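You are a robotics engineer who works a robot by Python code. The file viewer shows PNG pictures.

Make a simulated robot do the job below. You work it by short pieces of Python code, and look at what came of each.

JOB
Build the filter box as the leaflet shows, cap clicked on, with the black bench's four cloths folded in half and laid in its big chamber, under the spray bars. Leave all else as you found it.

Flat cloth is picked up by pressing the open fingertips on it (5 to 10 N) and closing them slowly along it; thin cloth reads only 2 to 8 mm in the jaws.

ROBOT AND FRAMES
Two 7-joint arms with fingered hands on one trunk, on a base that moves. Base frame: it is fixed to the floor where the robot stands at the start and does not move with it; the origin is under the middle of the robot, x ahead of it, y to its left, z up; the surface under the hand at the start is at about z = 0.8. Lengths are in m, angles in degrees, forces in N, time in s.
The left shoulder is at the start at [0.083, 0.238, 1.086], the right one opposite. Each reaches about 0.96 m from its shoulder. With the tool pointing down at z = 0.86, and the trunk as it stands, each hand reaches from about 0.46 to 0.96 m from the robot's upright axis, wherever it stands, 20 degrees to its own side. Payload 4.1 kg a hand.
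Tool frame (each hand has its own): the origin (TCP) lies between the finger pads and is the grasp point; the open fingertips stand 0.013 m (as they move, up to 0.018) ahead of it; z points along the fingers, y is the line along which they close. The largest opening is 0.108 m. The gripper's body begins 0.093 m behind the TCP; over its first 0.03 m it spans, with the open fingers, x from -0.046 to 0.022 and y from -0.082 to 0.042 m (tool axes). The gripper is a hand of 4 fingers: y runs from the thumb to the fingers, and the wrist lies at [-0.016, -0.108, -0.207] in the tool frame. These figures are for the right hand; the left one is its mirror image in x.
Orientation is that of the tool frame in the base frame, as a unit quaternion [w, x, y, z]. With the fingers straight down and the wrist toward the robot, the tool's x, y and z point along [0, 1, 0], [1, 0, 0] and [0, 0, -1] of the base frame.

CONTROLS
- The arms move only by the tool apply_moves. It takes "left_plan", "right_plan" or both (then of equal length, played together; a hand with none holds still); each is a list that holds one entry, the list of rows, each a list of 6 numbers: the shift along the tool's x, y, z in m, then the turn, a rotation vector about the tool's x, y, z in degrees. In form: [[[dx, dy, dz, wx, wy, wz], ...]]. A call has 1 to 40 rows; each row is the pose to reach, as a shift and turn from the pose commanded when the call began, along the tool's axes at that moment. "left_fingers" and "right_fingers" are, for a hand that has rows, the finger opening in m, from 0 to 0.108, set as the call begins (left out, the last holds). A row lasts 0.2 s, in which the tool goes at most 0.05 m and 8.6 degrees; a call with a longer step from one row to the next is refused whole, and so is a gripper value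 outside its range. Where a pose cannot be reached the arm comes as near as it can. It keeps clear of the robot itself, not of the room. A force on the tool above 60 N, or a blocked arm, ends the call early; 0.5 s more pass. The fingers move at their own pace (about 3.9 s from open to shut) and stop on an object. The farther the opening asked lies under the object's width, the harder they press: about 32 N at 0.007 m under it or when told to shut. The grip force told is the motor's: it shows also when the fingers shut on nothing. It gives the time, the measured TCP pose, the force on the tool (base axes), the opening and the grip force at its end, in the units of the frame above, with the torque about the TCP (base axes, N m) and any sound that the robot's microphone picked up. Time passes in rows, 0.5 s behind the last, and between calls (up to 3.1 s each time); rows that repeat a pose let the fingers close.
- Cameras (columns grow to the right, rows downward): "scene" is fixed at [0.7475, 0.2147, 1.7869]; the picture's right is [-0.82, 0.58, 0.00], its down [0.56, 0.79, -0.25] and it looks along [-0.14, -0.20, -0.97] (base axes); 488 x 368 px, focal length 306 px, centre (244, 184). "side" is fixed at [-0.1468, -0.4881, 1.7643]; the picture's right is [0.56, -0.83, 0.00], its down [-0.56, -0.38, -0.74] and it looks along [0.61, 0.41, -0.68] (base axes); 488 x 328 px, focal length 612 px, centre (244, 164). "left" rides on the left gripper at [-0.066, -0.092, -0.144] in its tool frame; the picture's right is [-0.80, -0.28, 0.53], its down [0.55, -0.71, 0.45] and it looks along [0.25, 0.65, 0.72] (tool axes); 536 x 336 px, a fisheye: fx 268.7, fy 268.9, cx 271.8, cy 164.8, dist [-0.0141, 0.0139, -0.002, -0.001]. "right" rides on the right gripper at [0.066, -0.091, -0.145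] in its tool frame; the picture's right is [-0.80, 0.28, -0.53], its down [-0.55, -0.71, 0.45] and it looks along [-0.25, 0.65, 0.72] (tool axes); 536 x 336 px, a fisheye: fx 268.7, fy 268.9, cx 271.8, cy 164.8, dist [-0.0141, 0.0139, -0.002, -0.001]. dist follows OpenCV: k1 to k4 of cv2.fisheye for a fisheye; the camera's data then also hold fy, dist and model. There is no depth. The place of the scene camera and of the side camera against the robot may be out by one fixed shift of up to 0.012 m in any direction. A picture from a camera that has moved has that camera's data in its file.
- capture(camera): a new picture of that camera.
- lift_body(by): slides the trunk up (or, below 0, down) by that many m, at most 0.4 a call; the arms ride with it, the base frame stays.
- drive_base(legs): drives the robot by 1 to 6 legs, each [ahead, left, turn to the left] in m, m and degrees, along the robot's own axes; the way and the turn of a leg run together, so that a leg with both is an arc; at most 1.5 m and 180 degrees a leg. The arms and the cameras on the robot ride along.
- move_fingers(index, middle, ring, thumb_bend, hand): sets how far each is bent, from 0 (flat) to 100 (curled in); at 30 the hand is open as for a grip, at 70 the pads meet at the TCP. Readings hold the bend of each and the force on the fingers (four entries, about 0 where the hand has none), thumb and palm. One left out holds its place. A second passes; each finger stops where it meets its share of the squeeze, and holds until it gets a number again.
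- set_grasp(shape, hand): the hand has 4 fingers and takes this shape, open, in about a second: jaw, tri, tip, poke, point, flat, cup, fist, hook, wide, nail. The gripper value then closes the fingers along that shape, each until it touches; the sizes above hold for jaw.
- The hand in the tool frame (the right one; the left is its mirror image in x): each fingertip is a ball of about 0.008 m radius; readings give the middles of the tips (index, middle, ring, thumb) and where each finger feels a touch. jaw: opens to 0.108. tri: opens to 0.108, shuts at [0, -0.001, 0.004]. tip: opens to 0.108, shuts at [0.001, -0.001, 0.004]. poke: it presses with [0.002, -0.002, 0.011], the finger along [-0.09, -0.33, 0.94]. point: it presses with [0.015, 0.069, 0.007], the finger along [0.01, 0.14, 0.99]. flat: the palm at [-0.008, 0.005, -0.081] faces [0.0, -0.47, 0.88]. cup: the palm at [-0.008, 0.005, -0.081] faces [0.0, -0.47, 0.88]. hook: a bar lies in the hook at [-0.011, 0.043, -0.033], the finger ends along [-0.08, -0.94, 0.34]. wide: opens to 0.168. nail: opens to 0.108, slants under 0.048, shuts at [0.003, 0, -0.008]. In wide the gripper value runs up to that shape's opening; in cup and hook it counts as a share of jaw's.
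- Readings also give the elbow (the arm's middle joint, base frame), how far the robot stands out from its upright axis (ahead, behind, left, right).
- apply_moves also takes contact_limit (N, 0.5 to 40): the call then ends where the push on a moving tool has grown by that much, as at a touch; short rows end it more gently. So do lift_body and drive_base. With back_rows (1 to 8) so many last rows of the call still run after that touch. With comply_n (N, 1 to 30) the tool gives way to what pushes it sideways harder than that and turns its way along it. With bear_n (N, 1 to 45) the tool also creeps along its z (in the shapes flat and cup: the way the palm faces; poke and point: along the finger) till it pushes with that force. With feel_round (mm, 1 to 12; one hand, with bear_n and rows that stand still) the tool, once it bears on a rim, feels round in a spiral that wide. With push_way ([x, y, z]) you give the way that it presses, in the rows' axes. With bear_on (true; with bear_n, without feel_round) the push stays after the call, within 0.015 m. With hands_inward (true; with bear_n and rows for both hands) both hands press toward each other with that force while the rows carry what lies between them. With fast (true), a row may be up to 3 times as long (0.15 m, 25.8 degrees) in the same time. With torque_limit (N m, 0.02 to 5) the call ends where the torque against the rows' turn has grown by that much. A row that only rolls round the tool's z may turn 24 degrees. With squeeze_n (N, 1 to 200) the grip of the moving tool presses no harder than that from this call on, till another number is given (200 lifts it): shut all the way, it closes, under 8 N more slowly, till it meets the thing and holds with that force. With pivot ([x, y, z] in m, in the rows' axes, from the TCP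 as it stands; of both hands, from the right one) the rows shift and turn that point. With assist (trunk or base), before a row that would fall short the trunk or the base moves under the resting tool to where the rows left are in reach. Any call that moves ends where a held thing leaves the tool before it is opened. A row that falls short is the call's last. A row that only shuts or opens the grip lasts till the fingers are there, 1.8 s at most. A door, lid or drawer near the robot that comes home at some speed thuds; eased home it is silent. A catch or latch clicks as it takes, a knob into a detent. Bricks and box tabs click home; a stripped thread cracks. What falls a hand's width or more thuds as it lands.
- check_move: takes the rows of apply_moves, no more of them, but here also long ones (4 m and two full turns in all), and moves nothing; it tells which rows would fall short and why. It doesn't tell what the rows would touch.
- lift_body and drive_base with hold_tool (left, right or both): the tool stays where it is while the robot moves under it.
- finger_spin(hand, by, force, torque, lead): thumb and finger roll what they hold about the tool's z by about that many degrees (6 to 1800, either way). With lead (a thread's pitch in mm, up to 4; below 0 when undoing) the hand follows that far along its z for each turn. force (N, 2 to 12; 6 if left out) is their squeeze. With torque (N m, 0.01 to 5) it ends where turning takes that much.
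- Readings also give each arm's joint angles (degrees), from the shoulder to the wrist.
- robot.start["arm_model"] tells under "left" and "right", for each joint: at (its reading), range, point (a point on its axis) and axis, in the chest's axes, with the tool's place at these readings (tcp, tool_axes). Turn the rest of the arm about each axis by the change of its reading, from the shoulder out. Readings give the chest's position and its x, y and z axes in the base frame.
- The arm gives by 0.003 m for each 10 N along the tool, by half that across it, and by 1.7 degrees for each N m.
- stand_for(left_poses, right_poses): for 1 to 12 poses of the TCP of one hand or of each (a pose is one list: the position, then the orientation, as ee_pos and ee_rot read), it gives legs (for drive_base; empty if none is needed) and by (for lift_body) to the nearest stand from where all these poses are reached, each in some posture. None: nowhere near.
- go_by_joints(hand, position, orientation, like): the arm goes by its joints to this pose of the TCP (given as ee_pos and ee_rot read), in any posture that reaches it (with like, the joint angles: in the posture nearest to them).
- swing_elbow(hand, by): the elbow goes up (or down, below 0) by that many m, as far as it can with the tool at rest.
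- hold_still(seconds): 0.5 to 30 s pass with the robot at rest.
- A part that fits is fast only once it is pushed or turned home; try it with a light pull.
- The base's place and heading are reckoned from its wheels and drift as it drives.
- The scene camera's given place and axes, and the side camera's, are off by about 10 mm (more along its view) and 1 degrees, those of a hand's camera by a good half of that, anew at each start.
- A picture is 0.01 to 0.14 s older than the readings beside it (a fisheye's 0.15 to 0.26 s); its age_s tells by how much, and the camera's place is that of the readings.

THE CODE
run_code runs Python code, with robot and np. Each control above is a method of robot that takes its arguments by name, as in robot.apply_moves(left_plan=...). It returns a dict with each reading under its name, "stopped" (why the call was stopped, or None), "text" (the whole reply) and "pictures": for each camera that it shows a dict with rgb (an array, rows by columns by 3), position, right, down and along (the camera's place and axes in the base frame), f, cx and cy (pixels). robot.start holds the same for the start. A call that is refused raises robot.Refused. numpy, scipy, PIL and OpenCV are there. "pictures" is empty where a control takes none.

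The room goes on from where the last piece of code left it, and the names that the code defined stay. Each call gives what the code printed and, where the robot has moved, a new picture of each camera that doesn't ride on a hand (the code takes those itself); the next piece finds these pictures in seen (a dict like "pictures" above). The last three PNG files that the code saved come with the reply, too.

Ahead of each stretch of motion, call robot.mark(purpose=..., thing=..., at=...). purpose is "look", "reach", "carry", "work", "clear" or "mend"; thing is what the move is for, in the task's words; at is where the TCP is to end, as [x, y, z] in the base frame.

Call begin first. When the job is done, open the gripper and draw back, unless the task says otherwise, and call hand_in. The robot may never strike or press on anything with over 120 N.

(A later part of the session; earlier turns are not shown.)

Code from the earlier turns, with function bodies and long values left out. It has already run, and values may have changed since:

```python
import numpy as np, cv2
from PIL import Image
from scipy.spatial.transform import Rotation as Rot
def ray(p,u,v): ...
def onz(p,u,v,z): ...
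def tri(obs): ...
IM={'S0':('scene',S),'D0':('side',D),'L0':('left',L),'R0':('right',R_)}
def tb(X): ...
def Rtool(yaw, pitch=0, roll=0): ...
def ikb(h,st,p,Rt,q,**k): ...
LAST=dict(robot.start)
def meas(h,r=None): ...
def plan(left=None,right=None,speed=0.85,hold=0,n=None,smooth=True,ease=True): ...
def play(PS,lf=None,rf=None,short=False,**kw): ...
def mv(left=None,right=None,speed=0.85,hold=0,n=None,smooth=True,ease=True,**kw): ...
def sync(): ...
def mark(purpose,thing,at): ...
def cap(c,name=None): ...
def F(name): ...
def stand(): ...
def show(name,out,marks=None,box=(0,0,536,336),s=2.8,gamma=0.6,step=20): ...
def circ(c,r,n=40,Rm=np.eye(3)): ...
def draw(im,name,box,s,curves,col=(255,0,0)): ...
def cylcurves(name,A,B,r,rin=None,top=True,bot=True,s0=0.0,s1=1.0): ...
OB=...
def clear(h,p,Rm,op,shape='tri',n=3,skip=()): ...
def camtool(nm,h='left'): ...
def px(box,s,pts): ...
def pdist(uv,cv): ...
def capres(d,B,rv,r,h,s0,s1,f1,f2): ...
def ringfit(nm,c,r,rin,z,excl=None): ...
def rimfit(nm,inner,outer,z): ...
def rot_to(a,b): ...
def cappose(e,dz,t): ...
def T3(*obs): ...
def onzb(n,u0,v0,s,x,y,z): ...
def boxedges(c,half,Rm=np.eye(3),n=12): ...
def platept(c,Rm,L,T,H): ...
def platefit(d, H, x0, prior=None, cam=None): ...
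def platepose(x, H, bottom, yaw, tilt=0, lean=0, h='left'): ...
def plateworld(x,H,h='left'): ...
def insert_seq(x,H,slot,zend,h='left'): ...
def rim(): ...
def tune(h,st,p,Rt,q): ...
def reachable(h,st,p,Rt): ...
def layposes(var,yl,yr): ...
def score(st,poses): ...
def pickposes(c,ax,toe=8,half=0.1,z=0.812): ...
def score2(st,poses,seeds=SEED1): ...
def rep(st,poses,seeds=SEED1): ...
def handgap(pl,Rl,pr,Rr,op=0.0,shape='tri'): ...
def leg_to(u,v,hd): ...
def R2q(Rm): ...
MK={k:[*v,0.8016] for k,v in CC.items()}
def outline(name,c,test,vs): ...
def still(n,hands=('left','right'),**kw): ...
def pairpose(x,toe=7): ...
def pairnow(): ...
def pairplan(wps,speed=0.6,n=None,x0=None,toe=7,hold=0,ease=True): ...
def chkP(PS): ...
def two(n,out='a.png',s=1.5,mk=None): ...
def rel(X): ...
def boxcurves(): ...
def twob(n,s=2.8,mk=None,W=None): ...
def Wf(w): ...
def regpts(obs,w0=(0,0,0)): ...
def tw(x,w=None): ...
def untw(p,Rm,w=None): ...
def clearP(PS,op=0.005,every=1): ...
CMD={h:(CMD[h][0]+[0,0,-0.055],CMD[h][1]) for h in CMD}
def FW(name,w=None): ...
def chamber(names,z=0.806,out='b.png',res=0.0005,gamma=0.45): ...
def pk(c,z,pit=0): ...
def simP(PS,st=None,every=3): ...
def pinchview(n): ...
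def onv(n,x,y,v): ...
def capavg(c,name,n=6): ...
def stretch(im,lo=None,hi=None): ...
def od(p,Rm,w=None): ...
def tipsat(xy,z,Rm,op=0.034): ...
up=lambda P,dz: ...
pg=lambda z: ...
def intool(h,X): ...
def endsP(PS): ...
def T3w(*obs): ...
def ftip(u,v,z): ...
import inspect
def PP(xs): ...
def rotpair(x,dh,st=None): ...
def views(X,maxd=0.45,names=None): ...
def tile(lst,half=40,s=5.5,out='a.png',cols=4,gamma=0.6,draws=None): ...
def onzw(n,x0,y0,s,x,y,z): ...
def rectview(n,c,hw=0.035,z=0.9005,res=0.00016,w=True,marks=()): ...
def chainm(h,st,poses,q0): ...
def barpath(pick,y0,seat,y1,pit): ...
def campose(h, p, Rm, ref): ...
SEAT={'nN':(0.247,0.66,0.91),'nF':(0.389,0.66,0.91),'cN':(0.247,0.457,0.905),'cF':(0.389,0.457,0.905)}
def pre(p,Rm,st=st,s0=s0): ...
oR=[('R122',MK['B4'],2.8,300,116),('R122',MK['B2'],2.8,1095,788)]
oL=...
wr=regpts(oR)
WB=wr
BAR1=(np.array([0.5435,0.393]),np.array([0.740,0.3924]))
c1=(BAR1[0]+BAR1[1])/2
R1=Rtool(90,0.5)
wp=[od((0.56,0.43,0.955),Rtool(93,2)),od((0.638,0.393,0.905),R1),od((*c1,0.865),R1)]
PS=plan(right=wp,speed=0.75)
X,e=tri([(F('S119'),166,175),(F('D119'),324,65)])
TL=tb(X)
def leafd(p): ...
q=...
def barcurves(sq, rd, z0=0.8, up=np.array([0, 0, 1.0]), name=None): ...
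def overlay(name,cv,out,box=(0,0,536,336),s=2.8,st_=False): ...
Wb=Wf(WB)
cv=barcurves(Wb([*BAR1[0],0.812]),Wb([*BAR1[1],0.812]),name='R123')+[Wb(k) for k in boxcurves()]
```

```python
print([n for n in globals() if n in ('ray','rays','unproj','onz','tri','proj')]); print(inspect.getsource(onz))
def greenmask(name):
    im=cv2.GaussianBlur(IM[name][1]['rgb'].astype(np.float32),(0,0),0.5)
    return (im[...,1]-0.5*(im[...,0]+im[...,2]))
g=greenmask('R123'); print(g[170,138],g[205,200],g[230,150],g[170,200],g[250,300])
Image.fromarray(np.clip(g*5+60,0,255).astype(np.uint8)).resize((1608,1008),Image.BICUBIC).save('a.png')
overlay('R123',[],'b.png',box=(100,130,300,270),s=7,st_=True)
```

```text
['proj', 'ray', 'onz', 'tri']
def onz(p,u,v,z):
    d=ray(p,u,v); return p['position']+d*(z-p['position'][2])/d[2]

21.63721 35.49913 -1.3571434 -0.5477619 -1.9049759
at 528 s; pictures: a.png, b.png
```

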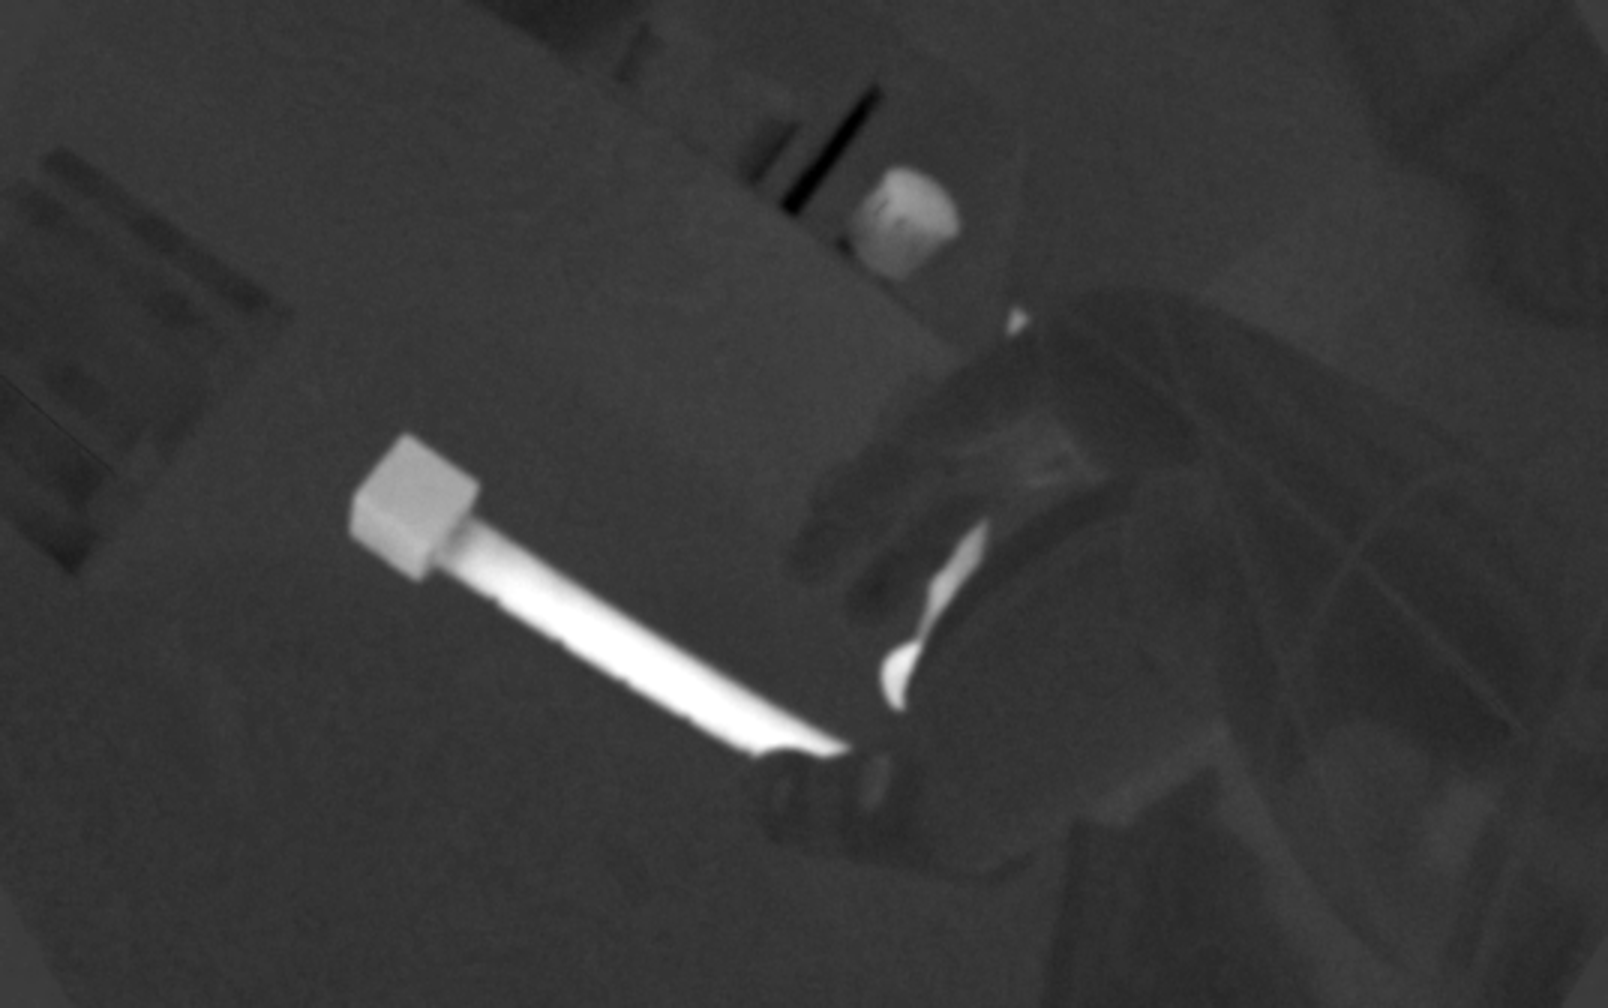

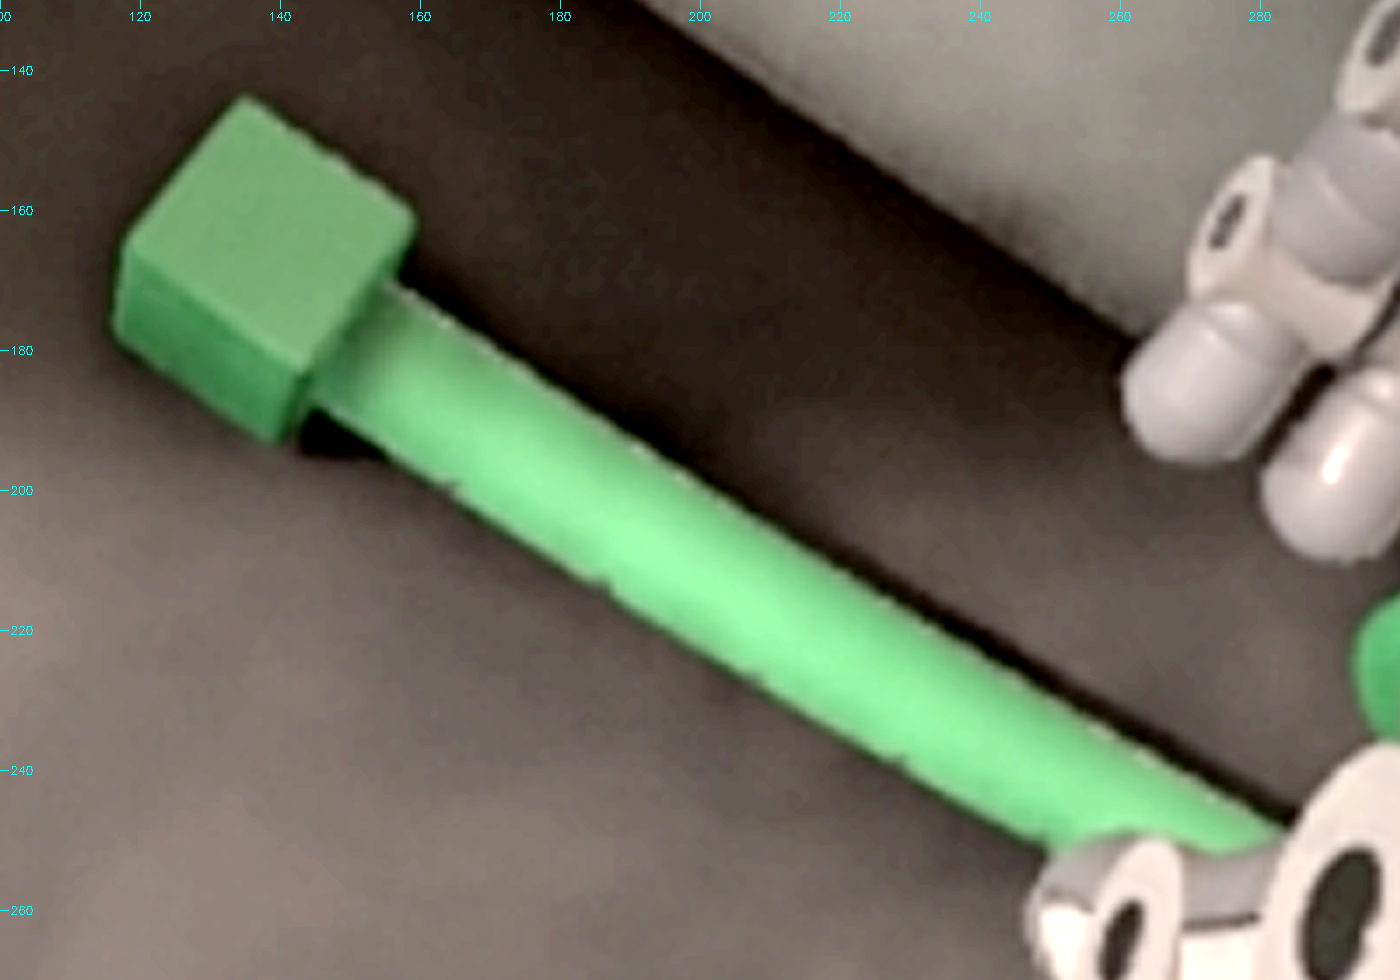

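```python
from scipy.optimize import least_squares
def contour(name,keep,thr=0.5,mask=None):
    g=greenmask(name) if mask is None else mask
    im=IM[name][1]['rgb'].astype(np.float32)
    loc=cv2.dilate(g,np.ones((5,5),np.uint8)); 
    S=4; gn=cv2.resize(np.where(loc>7,g/np.maximum(loc,1e-3),0).astype(np.float32),None,fx=S,fy=S,interpolation=cv2.INTER_LINEAR)
    cs,_=cv2.findContours((gn>thr).astype(np.uint8),cv2.RETR_LIST,cv2.CHAIN_APPROX_NONE)
    P_=np.vstack([c[:,0,:] for c in cs if len(c)>60]).astype(float)[::5]; P_=(P_+0.5)/S-0.5
    return P_[keep(P_[:,0],P_[:,1])]
BARG=dict(L=0.197,hw=0.012,hl=0.012,hh=0.012,r=0.009,dz=0.0,R=0.013)
def barsdf(Q,G):
    # bar frame: origin at the cube's centre, x toward the round end, z up
    d=np.abs(Q)-[G['hl']-0.001,G['hw']-0.001,G['hh']-0.001]; cube=np.linalg.norm(np.maximum(d,0),axis=-1)+np.minimum(d.max(-1),0)-0.001
    x=np.clip(Q[...,0],0,G['L']); sh=np.sqrt((Q[...,0]-x)**2+Q[...,1]**2+(Q[...,2]-G['dz'])**2)-G['r']
    d=np.stack([np.hypot(Q[...,0]-G['L'],Q[...,1])-G['R'],np.abs(Q[...,2])-G['hh']],-1); rd=np.linalg.norm(np.maximum(d,0),axis=-1)+np.minimum(d.max(-1),0)
    return np.minimum(np.minimum(cube,sh),rd)
def raysof(name,P_):
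    p=F(name); D=np.array([tb(ray(p,u,v)) for u,v in P_]); return tb(p['position']),D/np.linalg.norm(D,axis=1)[:,None]
def barres(o,D,c,Rm,G):
    ol=(o-c)@Rm; Dl=D@Rm
    # nearest approach to the bar's axis as the centre of the search
    den=Dl[:,1]**2+Dl[:,2]**2; t0=-(ol[1]*Dl[:,1]+ol[2]*Dl[:,2])/den
    T=t0[:,None]+np.linspace(-0.035,0.035,141)[None]
    return barsdf(ol+T[...,None]*Dl[:,None],G).min(1)
def eul(yaw,pit=0,rol=0): return Rot.from_euler('ZYX',[yaw,pit,rol],degrees=True).as_matrix()
P_=contour('R123',lambda u,v:(u>100)&(u<275)&(v>130)&(v<246)); o,D=raysof('R123',P_); print(len(P_))
c0=Wb([*BAR1[0],0.812])
def res(x):
    G=dict(BARG,r=x[3],dz=x[4],hw=x[5],hl=x[6]); return barres(o,D,np.array([x[0],x[1],0.812]),eul(x[2]),G)*1000
r_=least_squares(res,[c0[0],c0[1],-1,0.009,0,0.012,0.012],x_scale=[.001,.001,.3,.001,.001,.001,.001],loss='soft_l1',f_scale=0.4); print(r_.x.round(4),np.std(r_.fun),c0)
def res(x):
    G=dict(BARG,r=x[3],hw=x[4],hl=x[4],hh=x[4]); return barres(o,D,np.array([x[0],x[1],0.812]),eul(x[2]),G)*1000
r_=least_squares(res,[c0[0],c0[1],-1,0.009,0.012],x_scale=[.001,.001,.3,.001,.001],loss='soft_l1',f_scale=0.4); print(r_.x.round(4),np.std(r_.fun))
```

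```text
249
[ 0.5517  0.3821 -0.8707  0.0076 -0.      0.0115  0.0122] 0.20006597345980404 [0.55108807 0.37902451 0.812     ]
[ 0.5515  0.3821 -0.8912  0.0076  0.0118] 0.24761594350402663
at 528 s; pictures: none, as the robot has not moved
```

```python
BARG['r']=0.0078; BARG['hw']=BARG['hl']=BARG['hh']=0.0118
Rg=Rtool(89.1,0); g1=np.array([0.650,0.3802,0.8152])
r=mv(right=[(g1+[0,0,0.02],Rg),(g1,Rg)],n=5,short=True)
r=play({'right':[CMD['right']]*3},rf=0.0,squeeze_n=22)
capavg('right','R124',3)
mark('carry','spray bar',(0.247,0.5615,0.915))
r=mv(right=[(g1+[0,0,0.035],Rg)],n=4)
capavg('right','R125',4); show('R125','R.png')
```

```text
t 529.7 stopped: None
  TEXT: right joints allow a turn about the tool's z of: [220.0, -150.0]
  right p [0.6499 0.3813 0.8148] yaw 89.1 z [-0.003  0.004 -1.   ] F [-0.3 -0.8  0.4] T [ 0.23 -0.02  0.13] open 0.0384 grip 0.0 [0.0, 0.0, 0.0, 0.0, 0.0, 0.0]
t 532.2 stopped: None
  TEXT: right joints allow a turn about the tool's z of: [220.0, -150.0]
  right p [0.6499 0.3812 0.8147] yaw 89.1 z [-0.003  0.004 -1.   ] F [-0.  -0.8  0.3] T [ 0.24 -0.01  0.14] open 0.0099 grip 21.9 [9.1, 12.1, 0.1, 0.0, 21.3, 0.0]
    q [10.2, 55.4, -25.0, 87.9, 72.1, -43.2, -26.9] elbow [0.474 0.004 1.128] tips [[0.0102, 0.0138, 0.0043], [-0.0078, 0.0133, 0.0044], [-0.0275, -0.0062, -0.0684], [0.0, -0.0132, 0.0031]] chest z 1.3462
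t 533.5 stopped: None
  TEXT: right joints allow a turn about the tool's z of: [230.0, -160.0]
  right p [0.6499 0.3815 0.8496] yaw 89.1 z [-0.002  0.002 -1.   ] F [-0.2 -0.8 -2.2] T [0.39 0.08 0.14] open 0.0095 grip 22.5 [8.5, 12.1, 0.1, 0.0, 20.6, 0.0]
    q [9.6, 58.4, -23.5, 92.8, 71.9, -45.4, -23.0] elbow [ 0.481 -0.008  1.144] tips [[0.0102, 0.0138, 0.0043], [-0.0078, 0.0133, 0.0044], [-0.0269, -0.005, -0.0712], [0.0, -0.0132, 0.0031]] chest z 1.3462
at 534 s; pictures: scene, side, R.png
```

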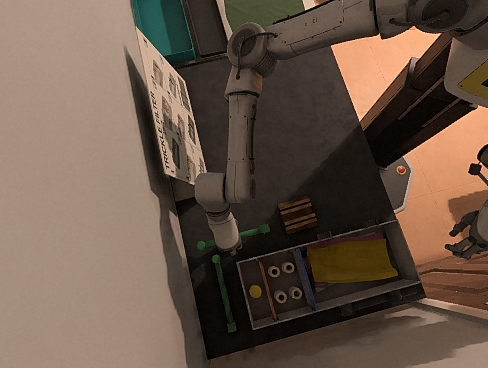

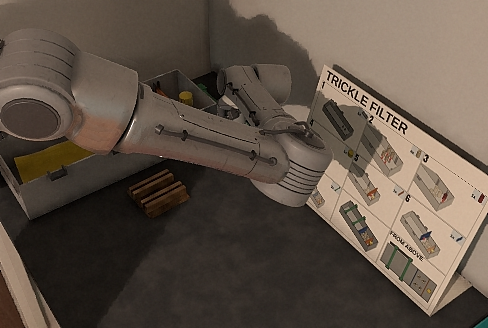

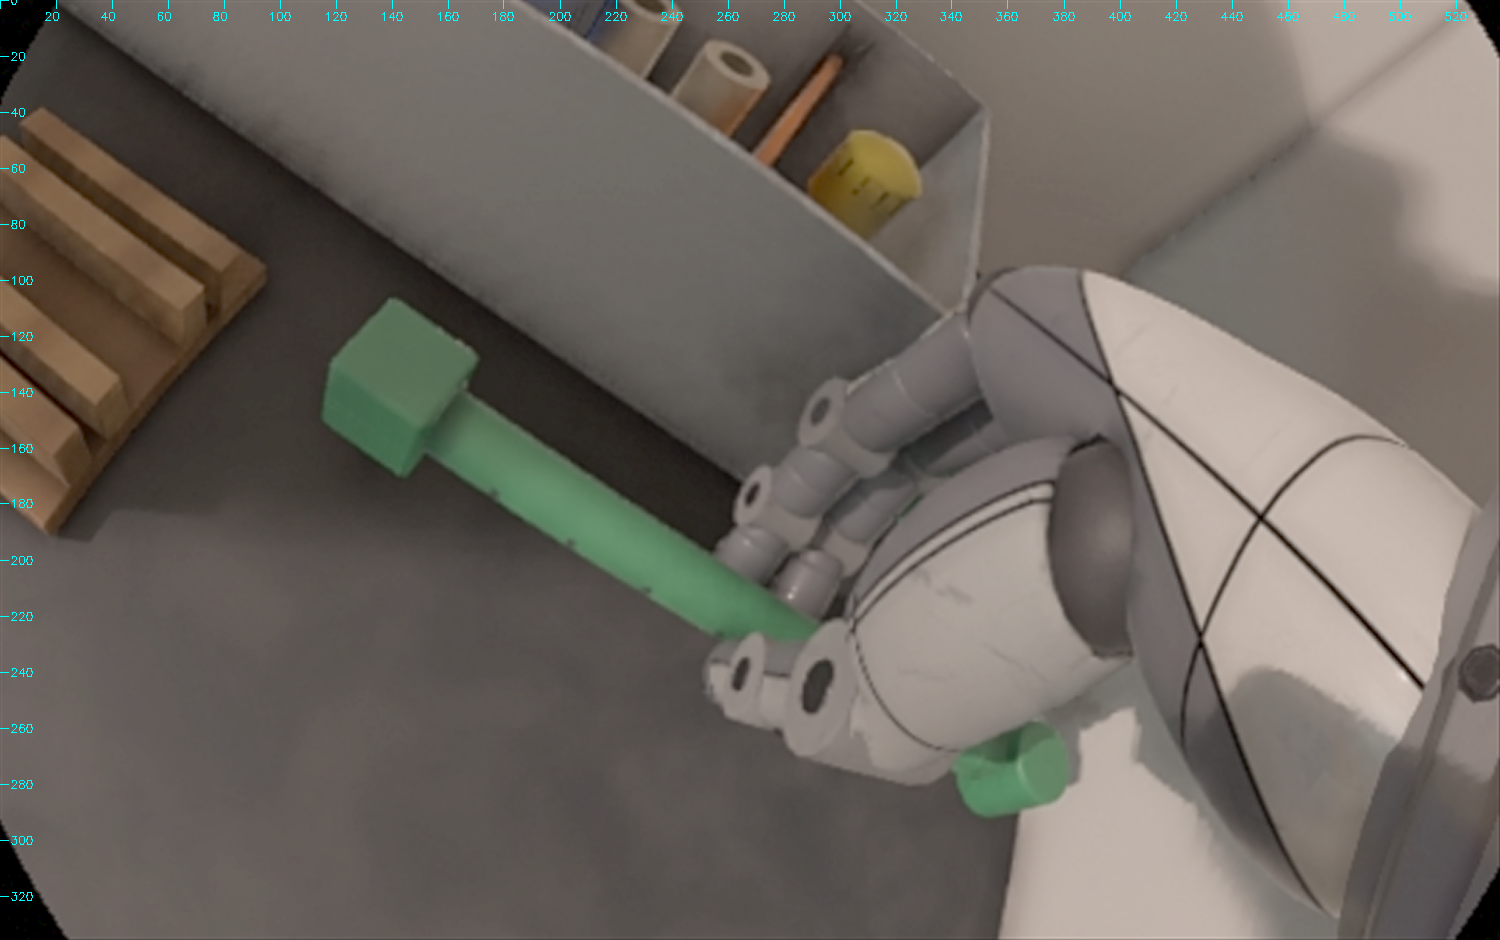

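```python
def keepR(u,v): return ((u>100)&(u<250)&(v>95)&(v<235))|((u>335)&(u<390)&(v>262)&(v<300)&(v>272-(u-345)*0.42+3))
def fitbar(name,c0,R0,keep=keepR,free=(0,1,2,3,4,5),sig=None,verbose=True):
    P_=contour(name,keep); o,D=raysof(name,P_); sc=np.array([.001,.001,.001,.5,.5,1.])
    sig=np.array([1e3,1e3,1e3,1e3,1e3,1e3]) if sig is None else np.array(sig)
    def pose(z):
        x=np.zeros(6); x[list(free)]=z; y=x*sc; return c0+y[:3],R0@eul(y[3],y[4],y[5]),x
    def res(z):
        c,Rm,x=pose(z); return np.r_[barres(o,D,c,Rm,BARG)*1000,x/sig]
    r=least_squares(res,np.zeros(len(free)),loss='soft_l1',f_scale=0.4); c,Rm,x=pose(r.x)
    if verbose: print(name,'n',len(P_),'rms %.2f'%np.std(r.fun),'sq',c.round(4),'rd',(c+Rm[:,0]*BARG['L']).round(4),'ypr',Rot.from_matrix(Rm).as_euler('ZYX',degrees=True).round(2))
    return c,Rm,P_
cA,RA,P_=fitbar('R124',np.array([0.5516,0.3821,0.812]),eul(-0.9),free=(0,1,3))
cB,RB_,_=fitbar('R124',cA,RA)
cC,RC,_=fitbar('R125',cA+[0,0,0.035],RA)
cD,RD,_=fitbar('R125',cA+[0,0,0.035],RA,free=(0,1,3,4))
im=overlay('R125',barcurves(cC,cC+RC[:,0]*0.197,up=RC[:,2],name='R125'),None,box=(100,90,400,300),s=4.6,st_=True)
for u,v in P_: cv2.circle(im,(int((u-100)*4.6),int((v-90)*4.6)),1,(0,255,255),-1)
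Image.fromarray(im).save('b.png'); print(meas('right')[0])
```

```text
R124 n 300 rms 0.29 sq [0.55   0.3818 0.812 ] rd [0.747  0.3774 0.812 ] ypr [-1.28  0.    0.  ]
R124 n 300 rms 0.28 sq [0.5501 0.3818 0.812 ] rd [0.747  0.3774 0.8119] ypr [-1.27  0.04 -1.38]
R125 n 300 rms 0.26 sq [0.5501 0.3805 0.8476] rd [0.7471 0.3788 0.846 ] ypr [-0.48  0.47 -1.69]
R125 n 300 rms 0.28 sq [0.55   0.3808 0.847 ] rd [0.7469 0.3788 0.846 ] ypr [-0.6   0.28 -0.  ]
[0.64988583 0.38154959 0.8496    ]
at 534 s; pictures: b.png
```

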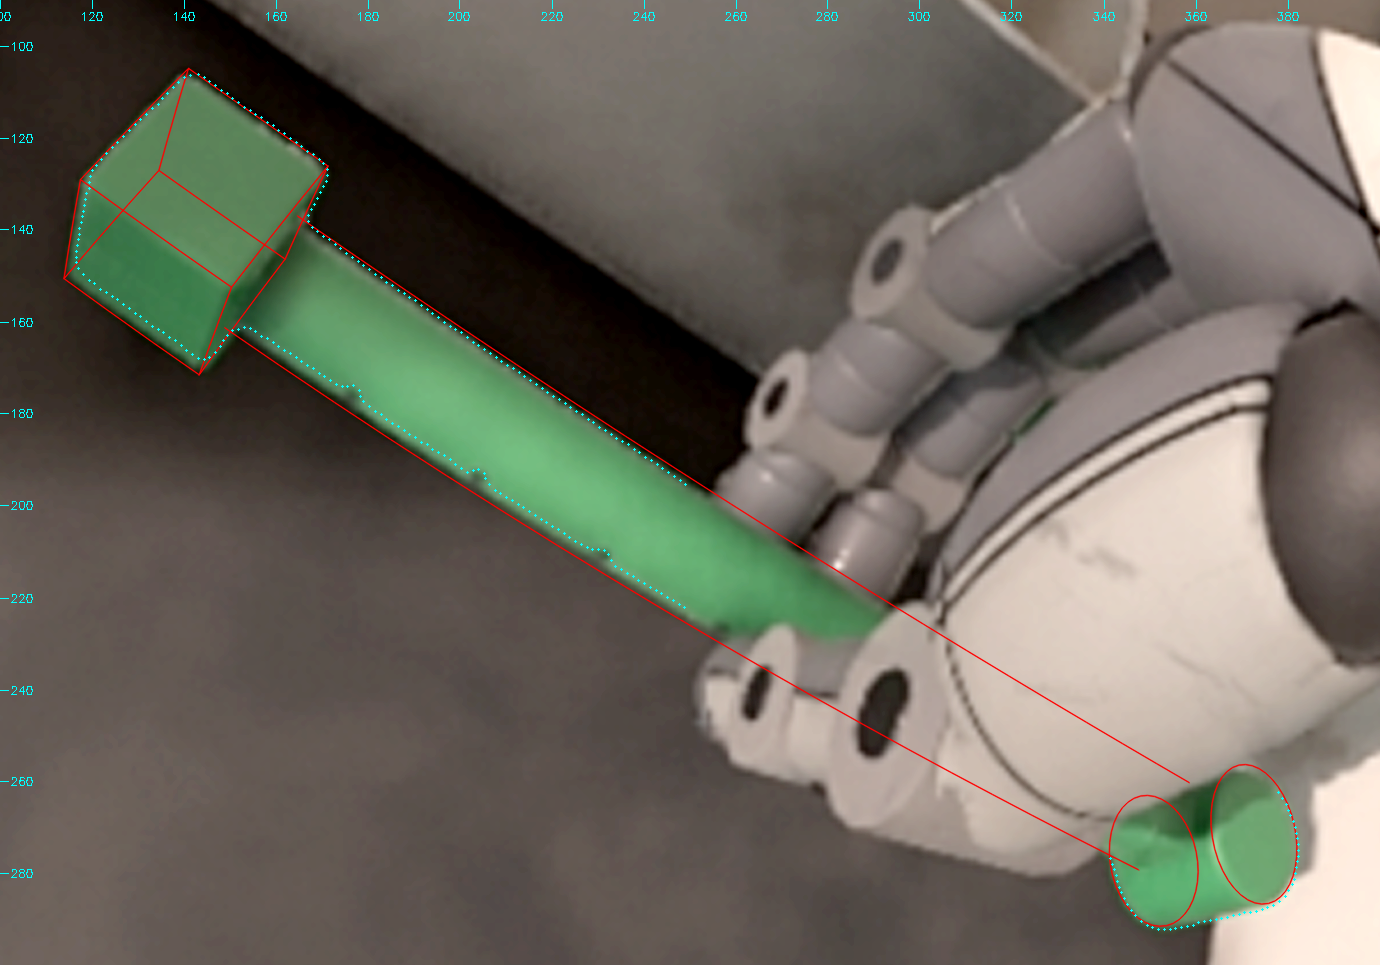

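```python
two(126,'a.png')
ps=cap('scene','S126'); Image.fromarray(ps['rgb']).resize((976,736),Image.LANCZOS).save('b.png')
ps=cap('side','D126'); Image.fromarray(ps['rgb']).resize((1220,820),Image.LANCZOS).save('c.png')
print(LAST['right_joint angles'], meas('right'))
print(list(OB))
```

```text
[9.6, 58.4, -23.5, 92.8, 71.9, -45.4, -23.0] (array([0.64988583, 0.38154959, 0.8496    ]), array([[-0.9998838 ,  0.01506754, -0.00231541],
       [ 0.01506379,  0.99988521,  0.00162619],
       [ 0.00233965,  0.00159112, -0.999996  ]]))
['backwall', 'leftwall', 'leaflet', 'bench', 'boxR', 'boxL', 'boxF', 'boxN', 'blueIn', 'cradles', 'manif']
at 534 s; pictures: a.png, b.png, c.png
```

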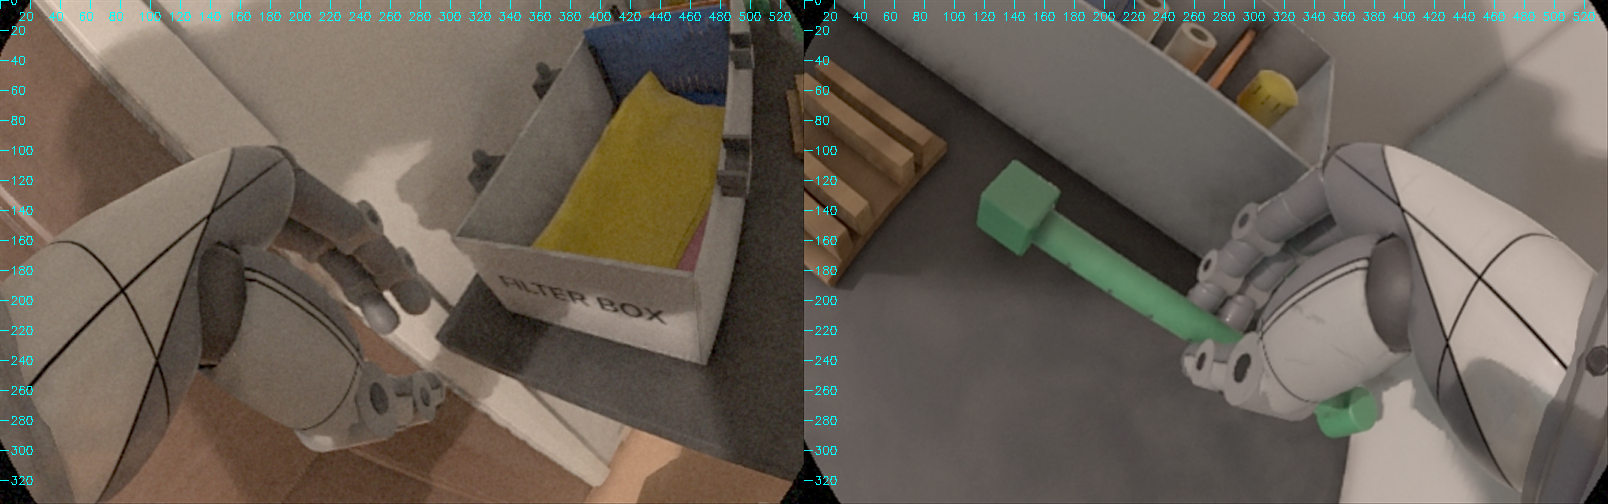

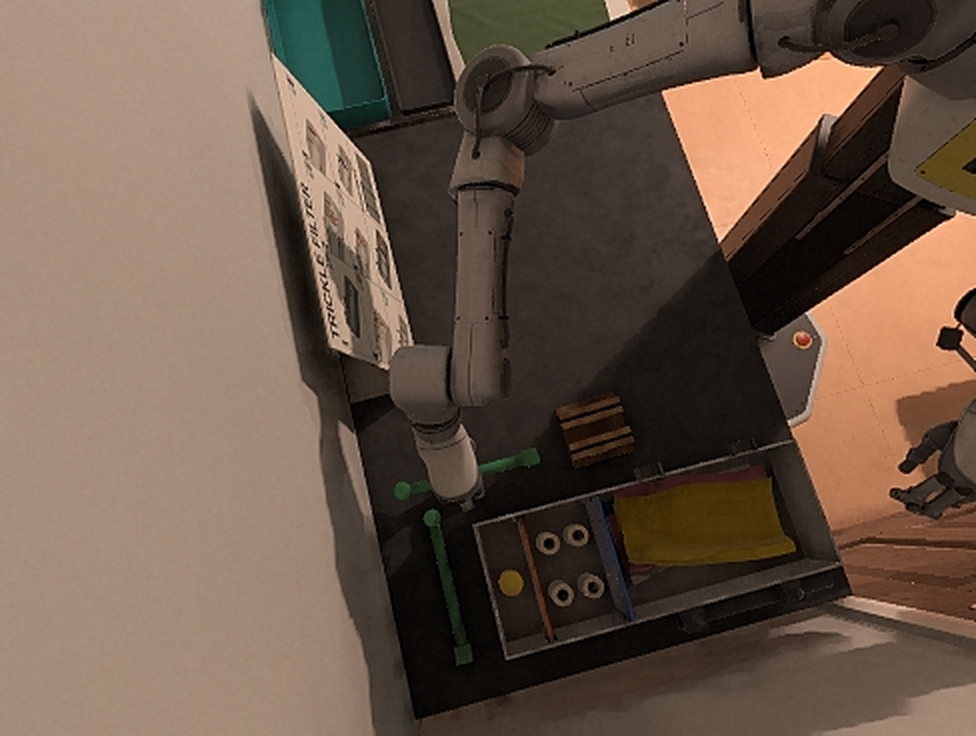

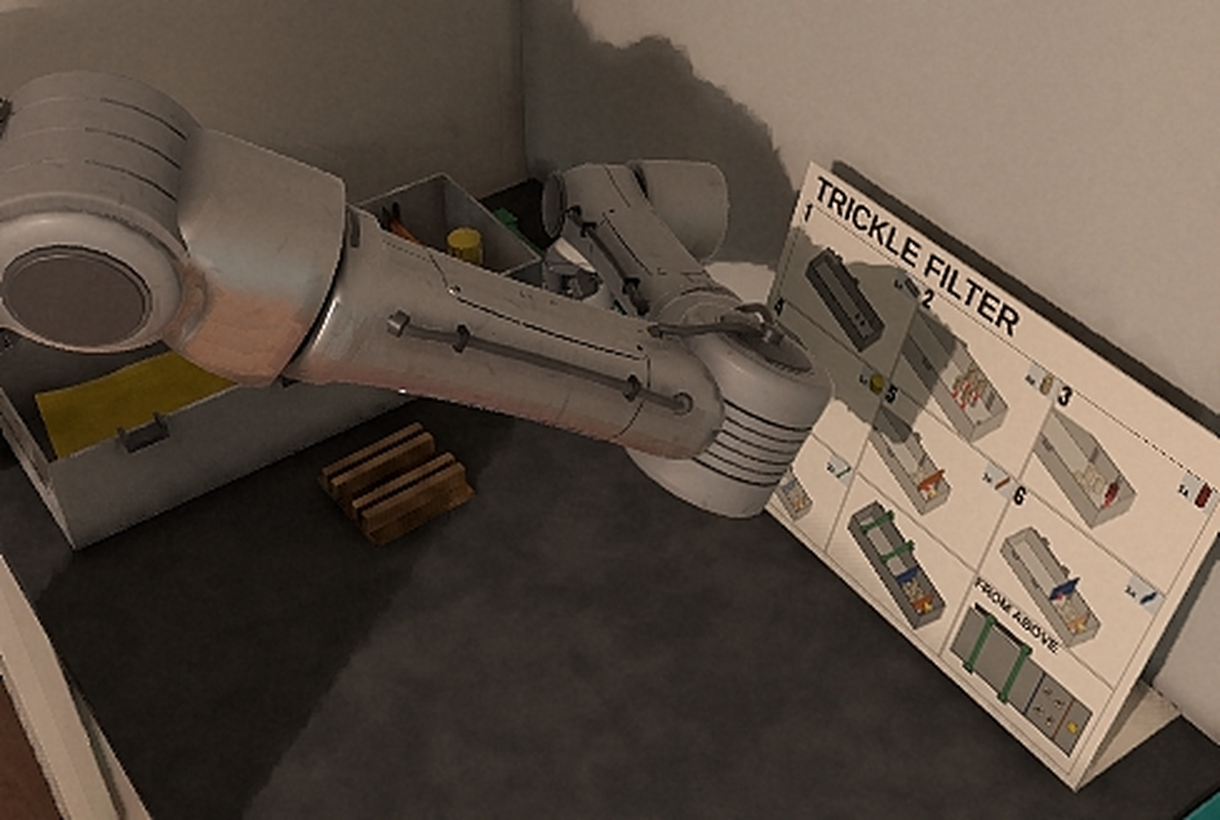

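```python
pm,Rm_=meas('right')
# bar in tool frame
bc=Rm_.T@(cC-pm); bR=Rm_.T@RC
print('cube in tool',bc.round(4),'round in tool',(bc+bR[:,0]*0.197).round(4)); print(bR.round(3))
def barpose(P,bc_=None,bR_=None):
    bc_=bc if bc_ is None else bc_; bR_=bR if bR_ is None else bR_
    c=P[0]+P[1]@bc_; Rb=P[1]@bR_; return c,c+Rb[:,0]*0.197,Rb
def toolfor(rd,yawbar,bc_=None,bR_=None,Rt=None):
    # tool pose (odometry) so that the round centre is at rd and the bar points along yawbar; tool z stays vertical unless Rt is given
    bc_=bc if bc_ is None else bc_; bR_=bR if bR_ is None else bR_
    Rt=Rtool(180,0) if Rt is None else Rt
    a=Rt@bR_[:,0]; d=yawbar-np.degrees(np.arctan2(a[1],a[0])); Rt=Rot.from_euler('z',d,degrees=True).as_matrix()@Rt
    return np.asarray(rd)-Rt@(bc_+bR_[:,0]*0.197),Rt
nN=Wf(WB)(np.array([0.247,0.66,0.9125])); print(nN)
H1=toolfor(nN+[0,0,0.035],90+WB[2]); print(H1[0],np.degrees(np.arctan2(H1[1][1,1],H1[1][0,1])))
W=[(np.array([0.642,0.385,0.93]),Rtool(92,0)),(np.array([0.56,0.43,0.985]),Rtool(115,0)),(np.array([0.42,0.51,0.99]),Rtool(155,0)),(np.array([0.30,0.548,0.975]),H1[1]),H1]
PS=plan(right=W,speed=0.7,hold=1)
simP(PS); chkP(PS)
for P in PS['right']:
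    c,rd,Rb=barpose(P); pts=np.array([untw(c+(rd-c)*s_,np.eye(3))[0] for s_ in np.linspace(0,1,21)])
    dm=min((round(float(f(pts).min()-0.018),3),k) for k,f in OB.items())
    print(P[0].round(3),'bar',dm,'hand',clear('right',*untw(*P),0.015,'tri',1),'gap',np.round(handgap(CMD['left'],P),3) if False else '')
```

```text
cube in tool [ 0.0997 -0.0026  0.0022] round in tool [-0.0973 -0.0013  0.0034]
[[-1.     0.007 -0.006]
 [ 0.007  0.999  0.031]
 [ 0.006  0.031 -1.   ]]
[0.25898076 0.65082328 0.9125    ]
[0.25548481 0.55361474 0.95086435] 178.68151967319776
right 0 [0.65  0.38  0.869] err 0.000 0.0 marg 50 [ 10.  60. -23.  94.  73. -47. -23.] elb [ 0.49 -0.01  1.15]
right 3 [0.626 0.394 0.954] err 0.000 0.0 marg 41 [ 13.  68. -22. 103.  82. -53. -25.] elb [ 0.51 -0.02  1.2 ]
right 6 [0.554 0.433 0.985] err 0.000 0.0 marg 34 [ 21.  67. -27. 110.  88. -59. -32.] elb [0.52 0.01 1.21]
right 9 [0.496 0.469 0.989] err 0.000 0.0 marg 34 [ 30.  63. -34. 110.  93. -66. -42.] elb [0.53 0.06 1.21]
right 12 [0.433 0.504 0.99 ] err 0.000 0.0 marg 35 [ 38.  57. -41. 109.  96. -71. -51.] elb [0.53 0.12 1.2 ]
right 15 [0.349 0.536 0.984] err 0.000 0.0 marg 35 [ 46.  49. -51. 109.  98. -75. -57.] elb [0.52 0.19 1.2 ]
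right 18 [0.265 0.553 0.957] err 0.000 0.0 marg 35 [ 50.  41. -60. 109.  94. -72. -56.] elb [0.5  0.25 1.19]
right 20 [0.255 0.554 0.951] err 0.000 0.0 marg 34 [ 51.  41. -62. 110.  94. -70. -56.] elb [0.5  0.25 1.19]
21 rows: every row is in reach
right 
[0.65  0.38  0.869] bar (0.044, 'backwall') hand [(0.0111, 'boxF', 'middle')] gap 
[0.647 0.382 0.903] bar (0.047, 'backwall') hand [(0.0304, 'boxF', 'middle')] gap 
[0.641 0.386 0.934] bar (0.053, 'backwall') hand [(0.048, 'boxR', 'middle')] gap 
[0.626 0.394 0.954] bar (0.055, 'boxF') hand [(0.0553, 'boxR', 'middle')] gap 
[0.603 0.407 0.97 ] bar (0.055, 'boxF') hand [(0.0631, 'boxR', 'middle')] gap 
[0.577 0.421 0.982] bar (0.06, 'boxF') hand [(0.0701, 'boxR', 'middle')] gap 
[0.554 0.433 0.985] bar (0.064, 'boxF') hand [(0.0729, 'boxR', 'middle')] gap 
[0.535 0.445 0.987] bar (0.065, 'boxR') hand [(0.0721, 'blueIn', 'index')] gap 
[0.515 0.457 0.988] bar (0.06, 'blueIn') hand [(0.067, 'blueIn', 'index')] gap 
[0.496 0.469 0.989] bar (0.058, 'blueIn') hand [(0.0667, 'blueIn', 'index')] gap 
[0.476 0.481 0.989] bar (0.056, 'cradles') hand [(0.0675, 'blueIn', 'thumb')] gap 
[0.456 0.493 0.99 ] bar (0.054, 'cradles') hand [(0.0684, 'blueIn', 'thumb')] gap 
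[0.433 0.504 0.99 ] bar (0.055, 'cradles') hand [(0.0742, 'blueIn', 'thumb')] gap 
[0.409 0.515 0.99 ] bar (0.054, 'cradles') hand [(0.0812, 'cradles', 'thumb')] gap 
[0.38  0.526 0.988] bar (0.051, 'manif') hand [(0.0866, 'cradles', 'index')] gap 
[0.349 0.536 0.984] bar (0.046, 'manif') hand [(0.0937, 'cradles', 'thumb')] gap 
[0.318 0.544 0.979] bar (0.04, 'manif') hand [(0.0905, 'manif', 'middle')] gap 
[0.287 0.55  0.97 ] bar (0.032, 'manif') hand [(0.0823, 'manif', 'middle')] gap 
[0.265 0.553 0.957] bar (0.019, 'manif') hand [(0.0737, 'manif', 'middle')] gap 
[0.255 0.554 0.951] bar (0.012, 'manif') hand [(0.0643, 'boxN', 'index')] gap 
[0.255 0.554 0.951] bar (0.012, 'manif') hand [(0.0643, 'boxN', 'index')] gap 
at 534 s; pictures: scene, side
```

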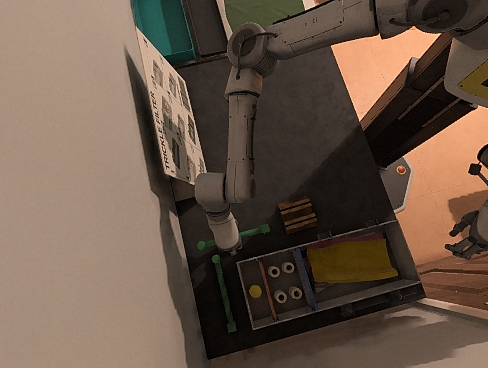

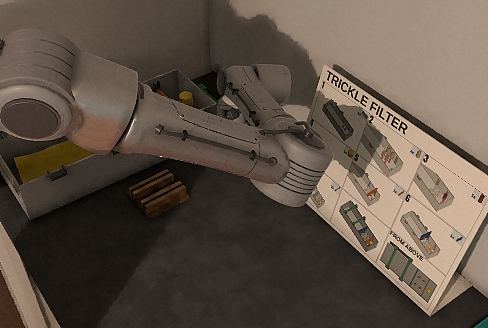

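```python
print(handgap(*CMD['left'],*H1,0.026))
g=handgap(*CMD['left'],*H1,0.026)[0]
if g>0.02:
    mark('carry','spray bar 1',H1[0]-[0,0,0.035])
    r=play(PS)
    capavg('left','L127'); capavg('right','R127')
    show('L127','a.png',{k:Wf(WB)(np.array(v)) for k,v in SEAT.items()}); show('R127','b.png',{k:Wf(WB)(np.array(v)) for k,v in SEAT.items()})
```

```text
(np.float64(0.0685), 'index', 'middle')
t 539.0 stopped: None
  TEXT: right joints allow a turn about the tool's z of: [160.0, -160.0]
  right p [0.2559 0.5551 0.9501] yaw 178.5 z [-0.003  0.002 -1.   ] F [ 0.8 -0.3 -0.4] T [0.21 0.22 0.05] open 0.0103 grip 22.1 [9.1, 11.4, 0.0, 0.0, 20.4, 0.1]
    q [42.2, 35.2, -49.5, 110.1, 87.1, -81.9, -54.9] elbow [0.471 0.24  1.13 ] tips [[0.0084, 0.0135, 0.0037], [-0.0088, 0.0109, 0.0037], [-0.0269, -0.005, -0.0712], [0.0, -0.0132, 0.0031]] chest z 1.3462
at 539 s; pictures: scene, side, a.png, b.png
```

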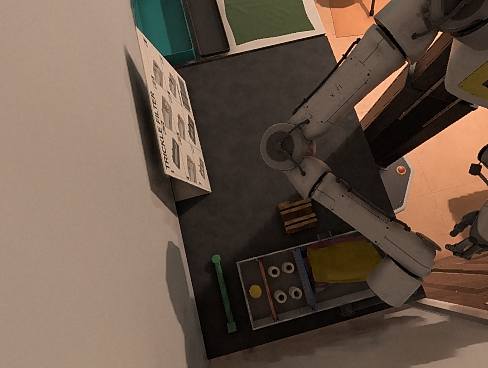

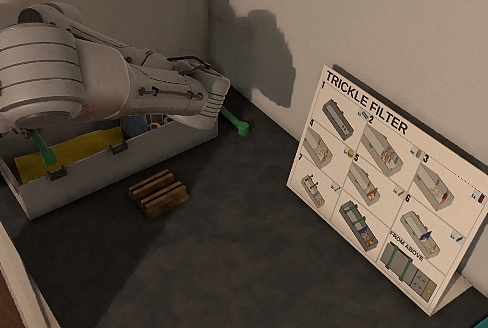

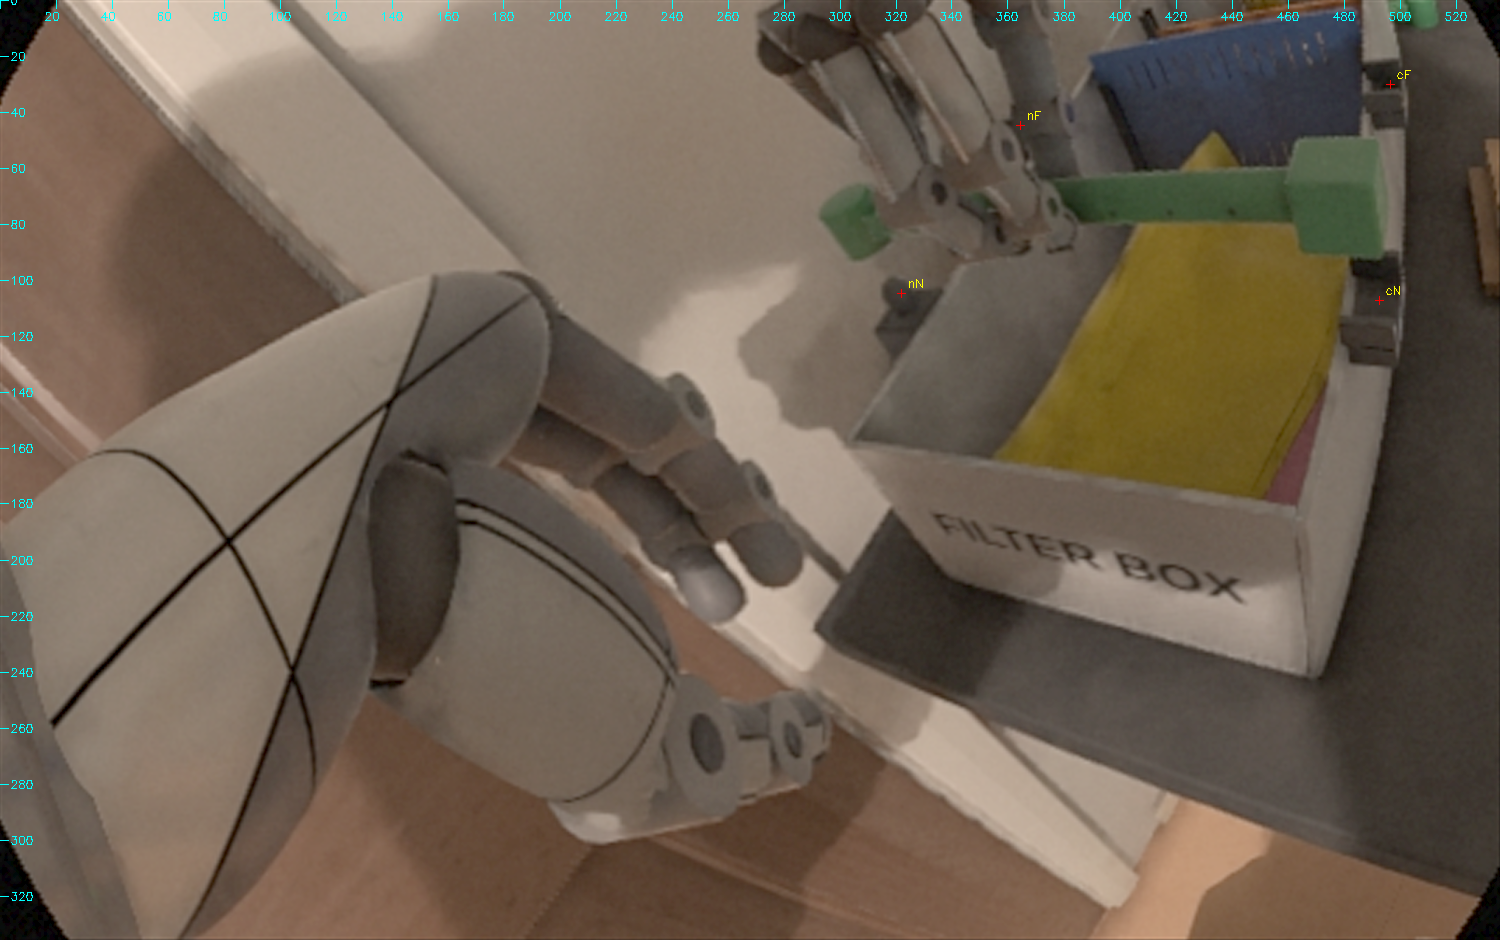

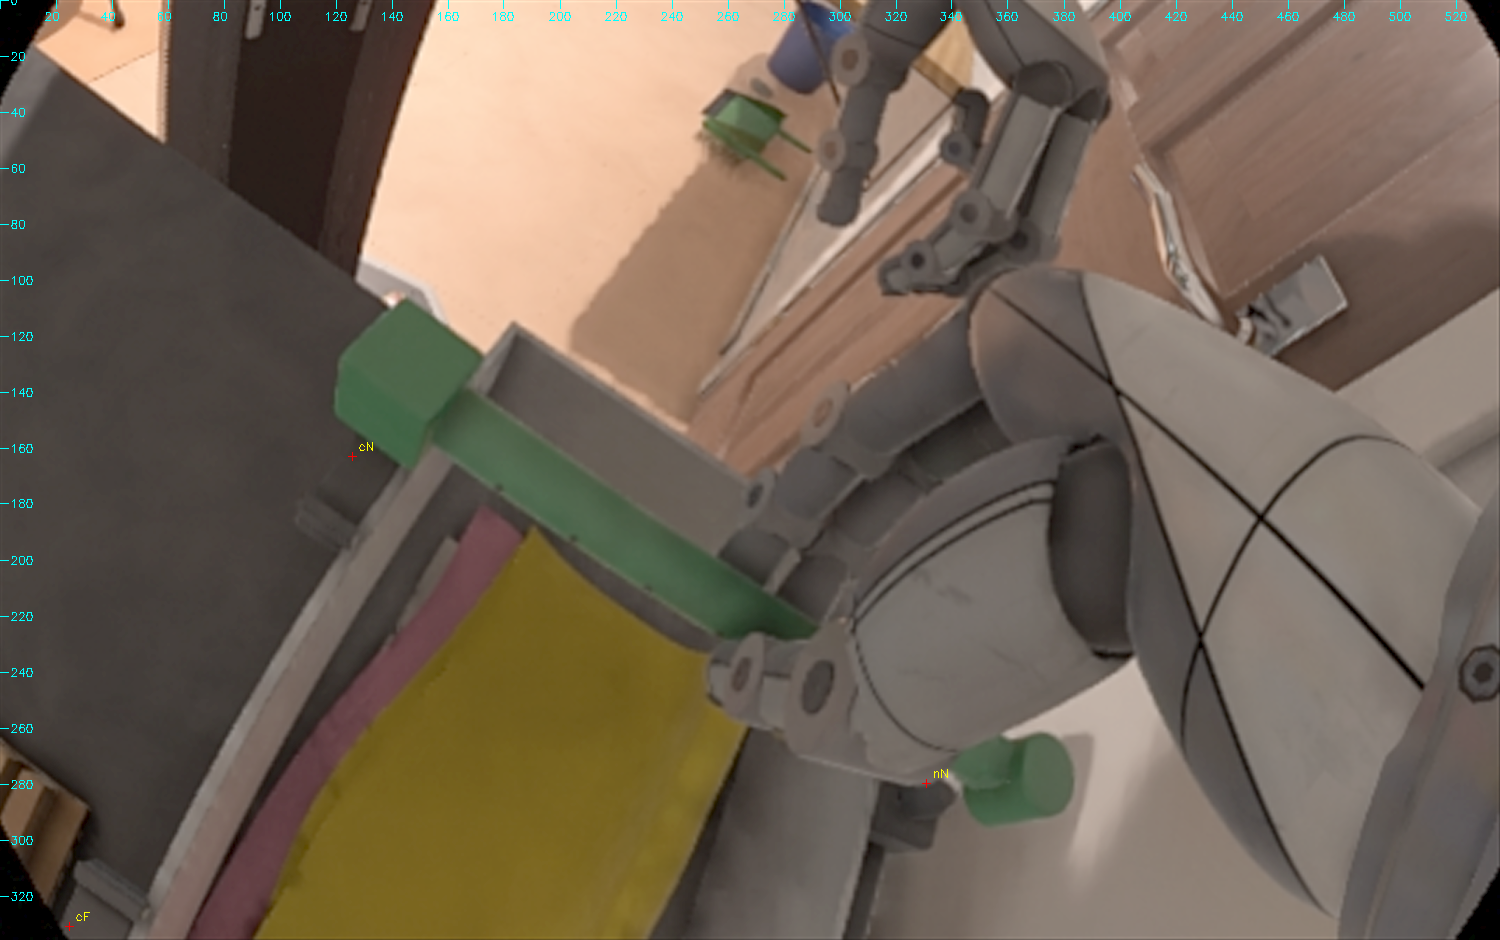

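```python
tile([('L127',318,95),('L127',482,88),('R127',345,282),('R127',138,155)],half=48,s=7.5,cols=2,out='a.png')
```

```text
at 539 s; pictures: a.png
```

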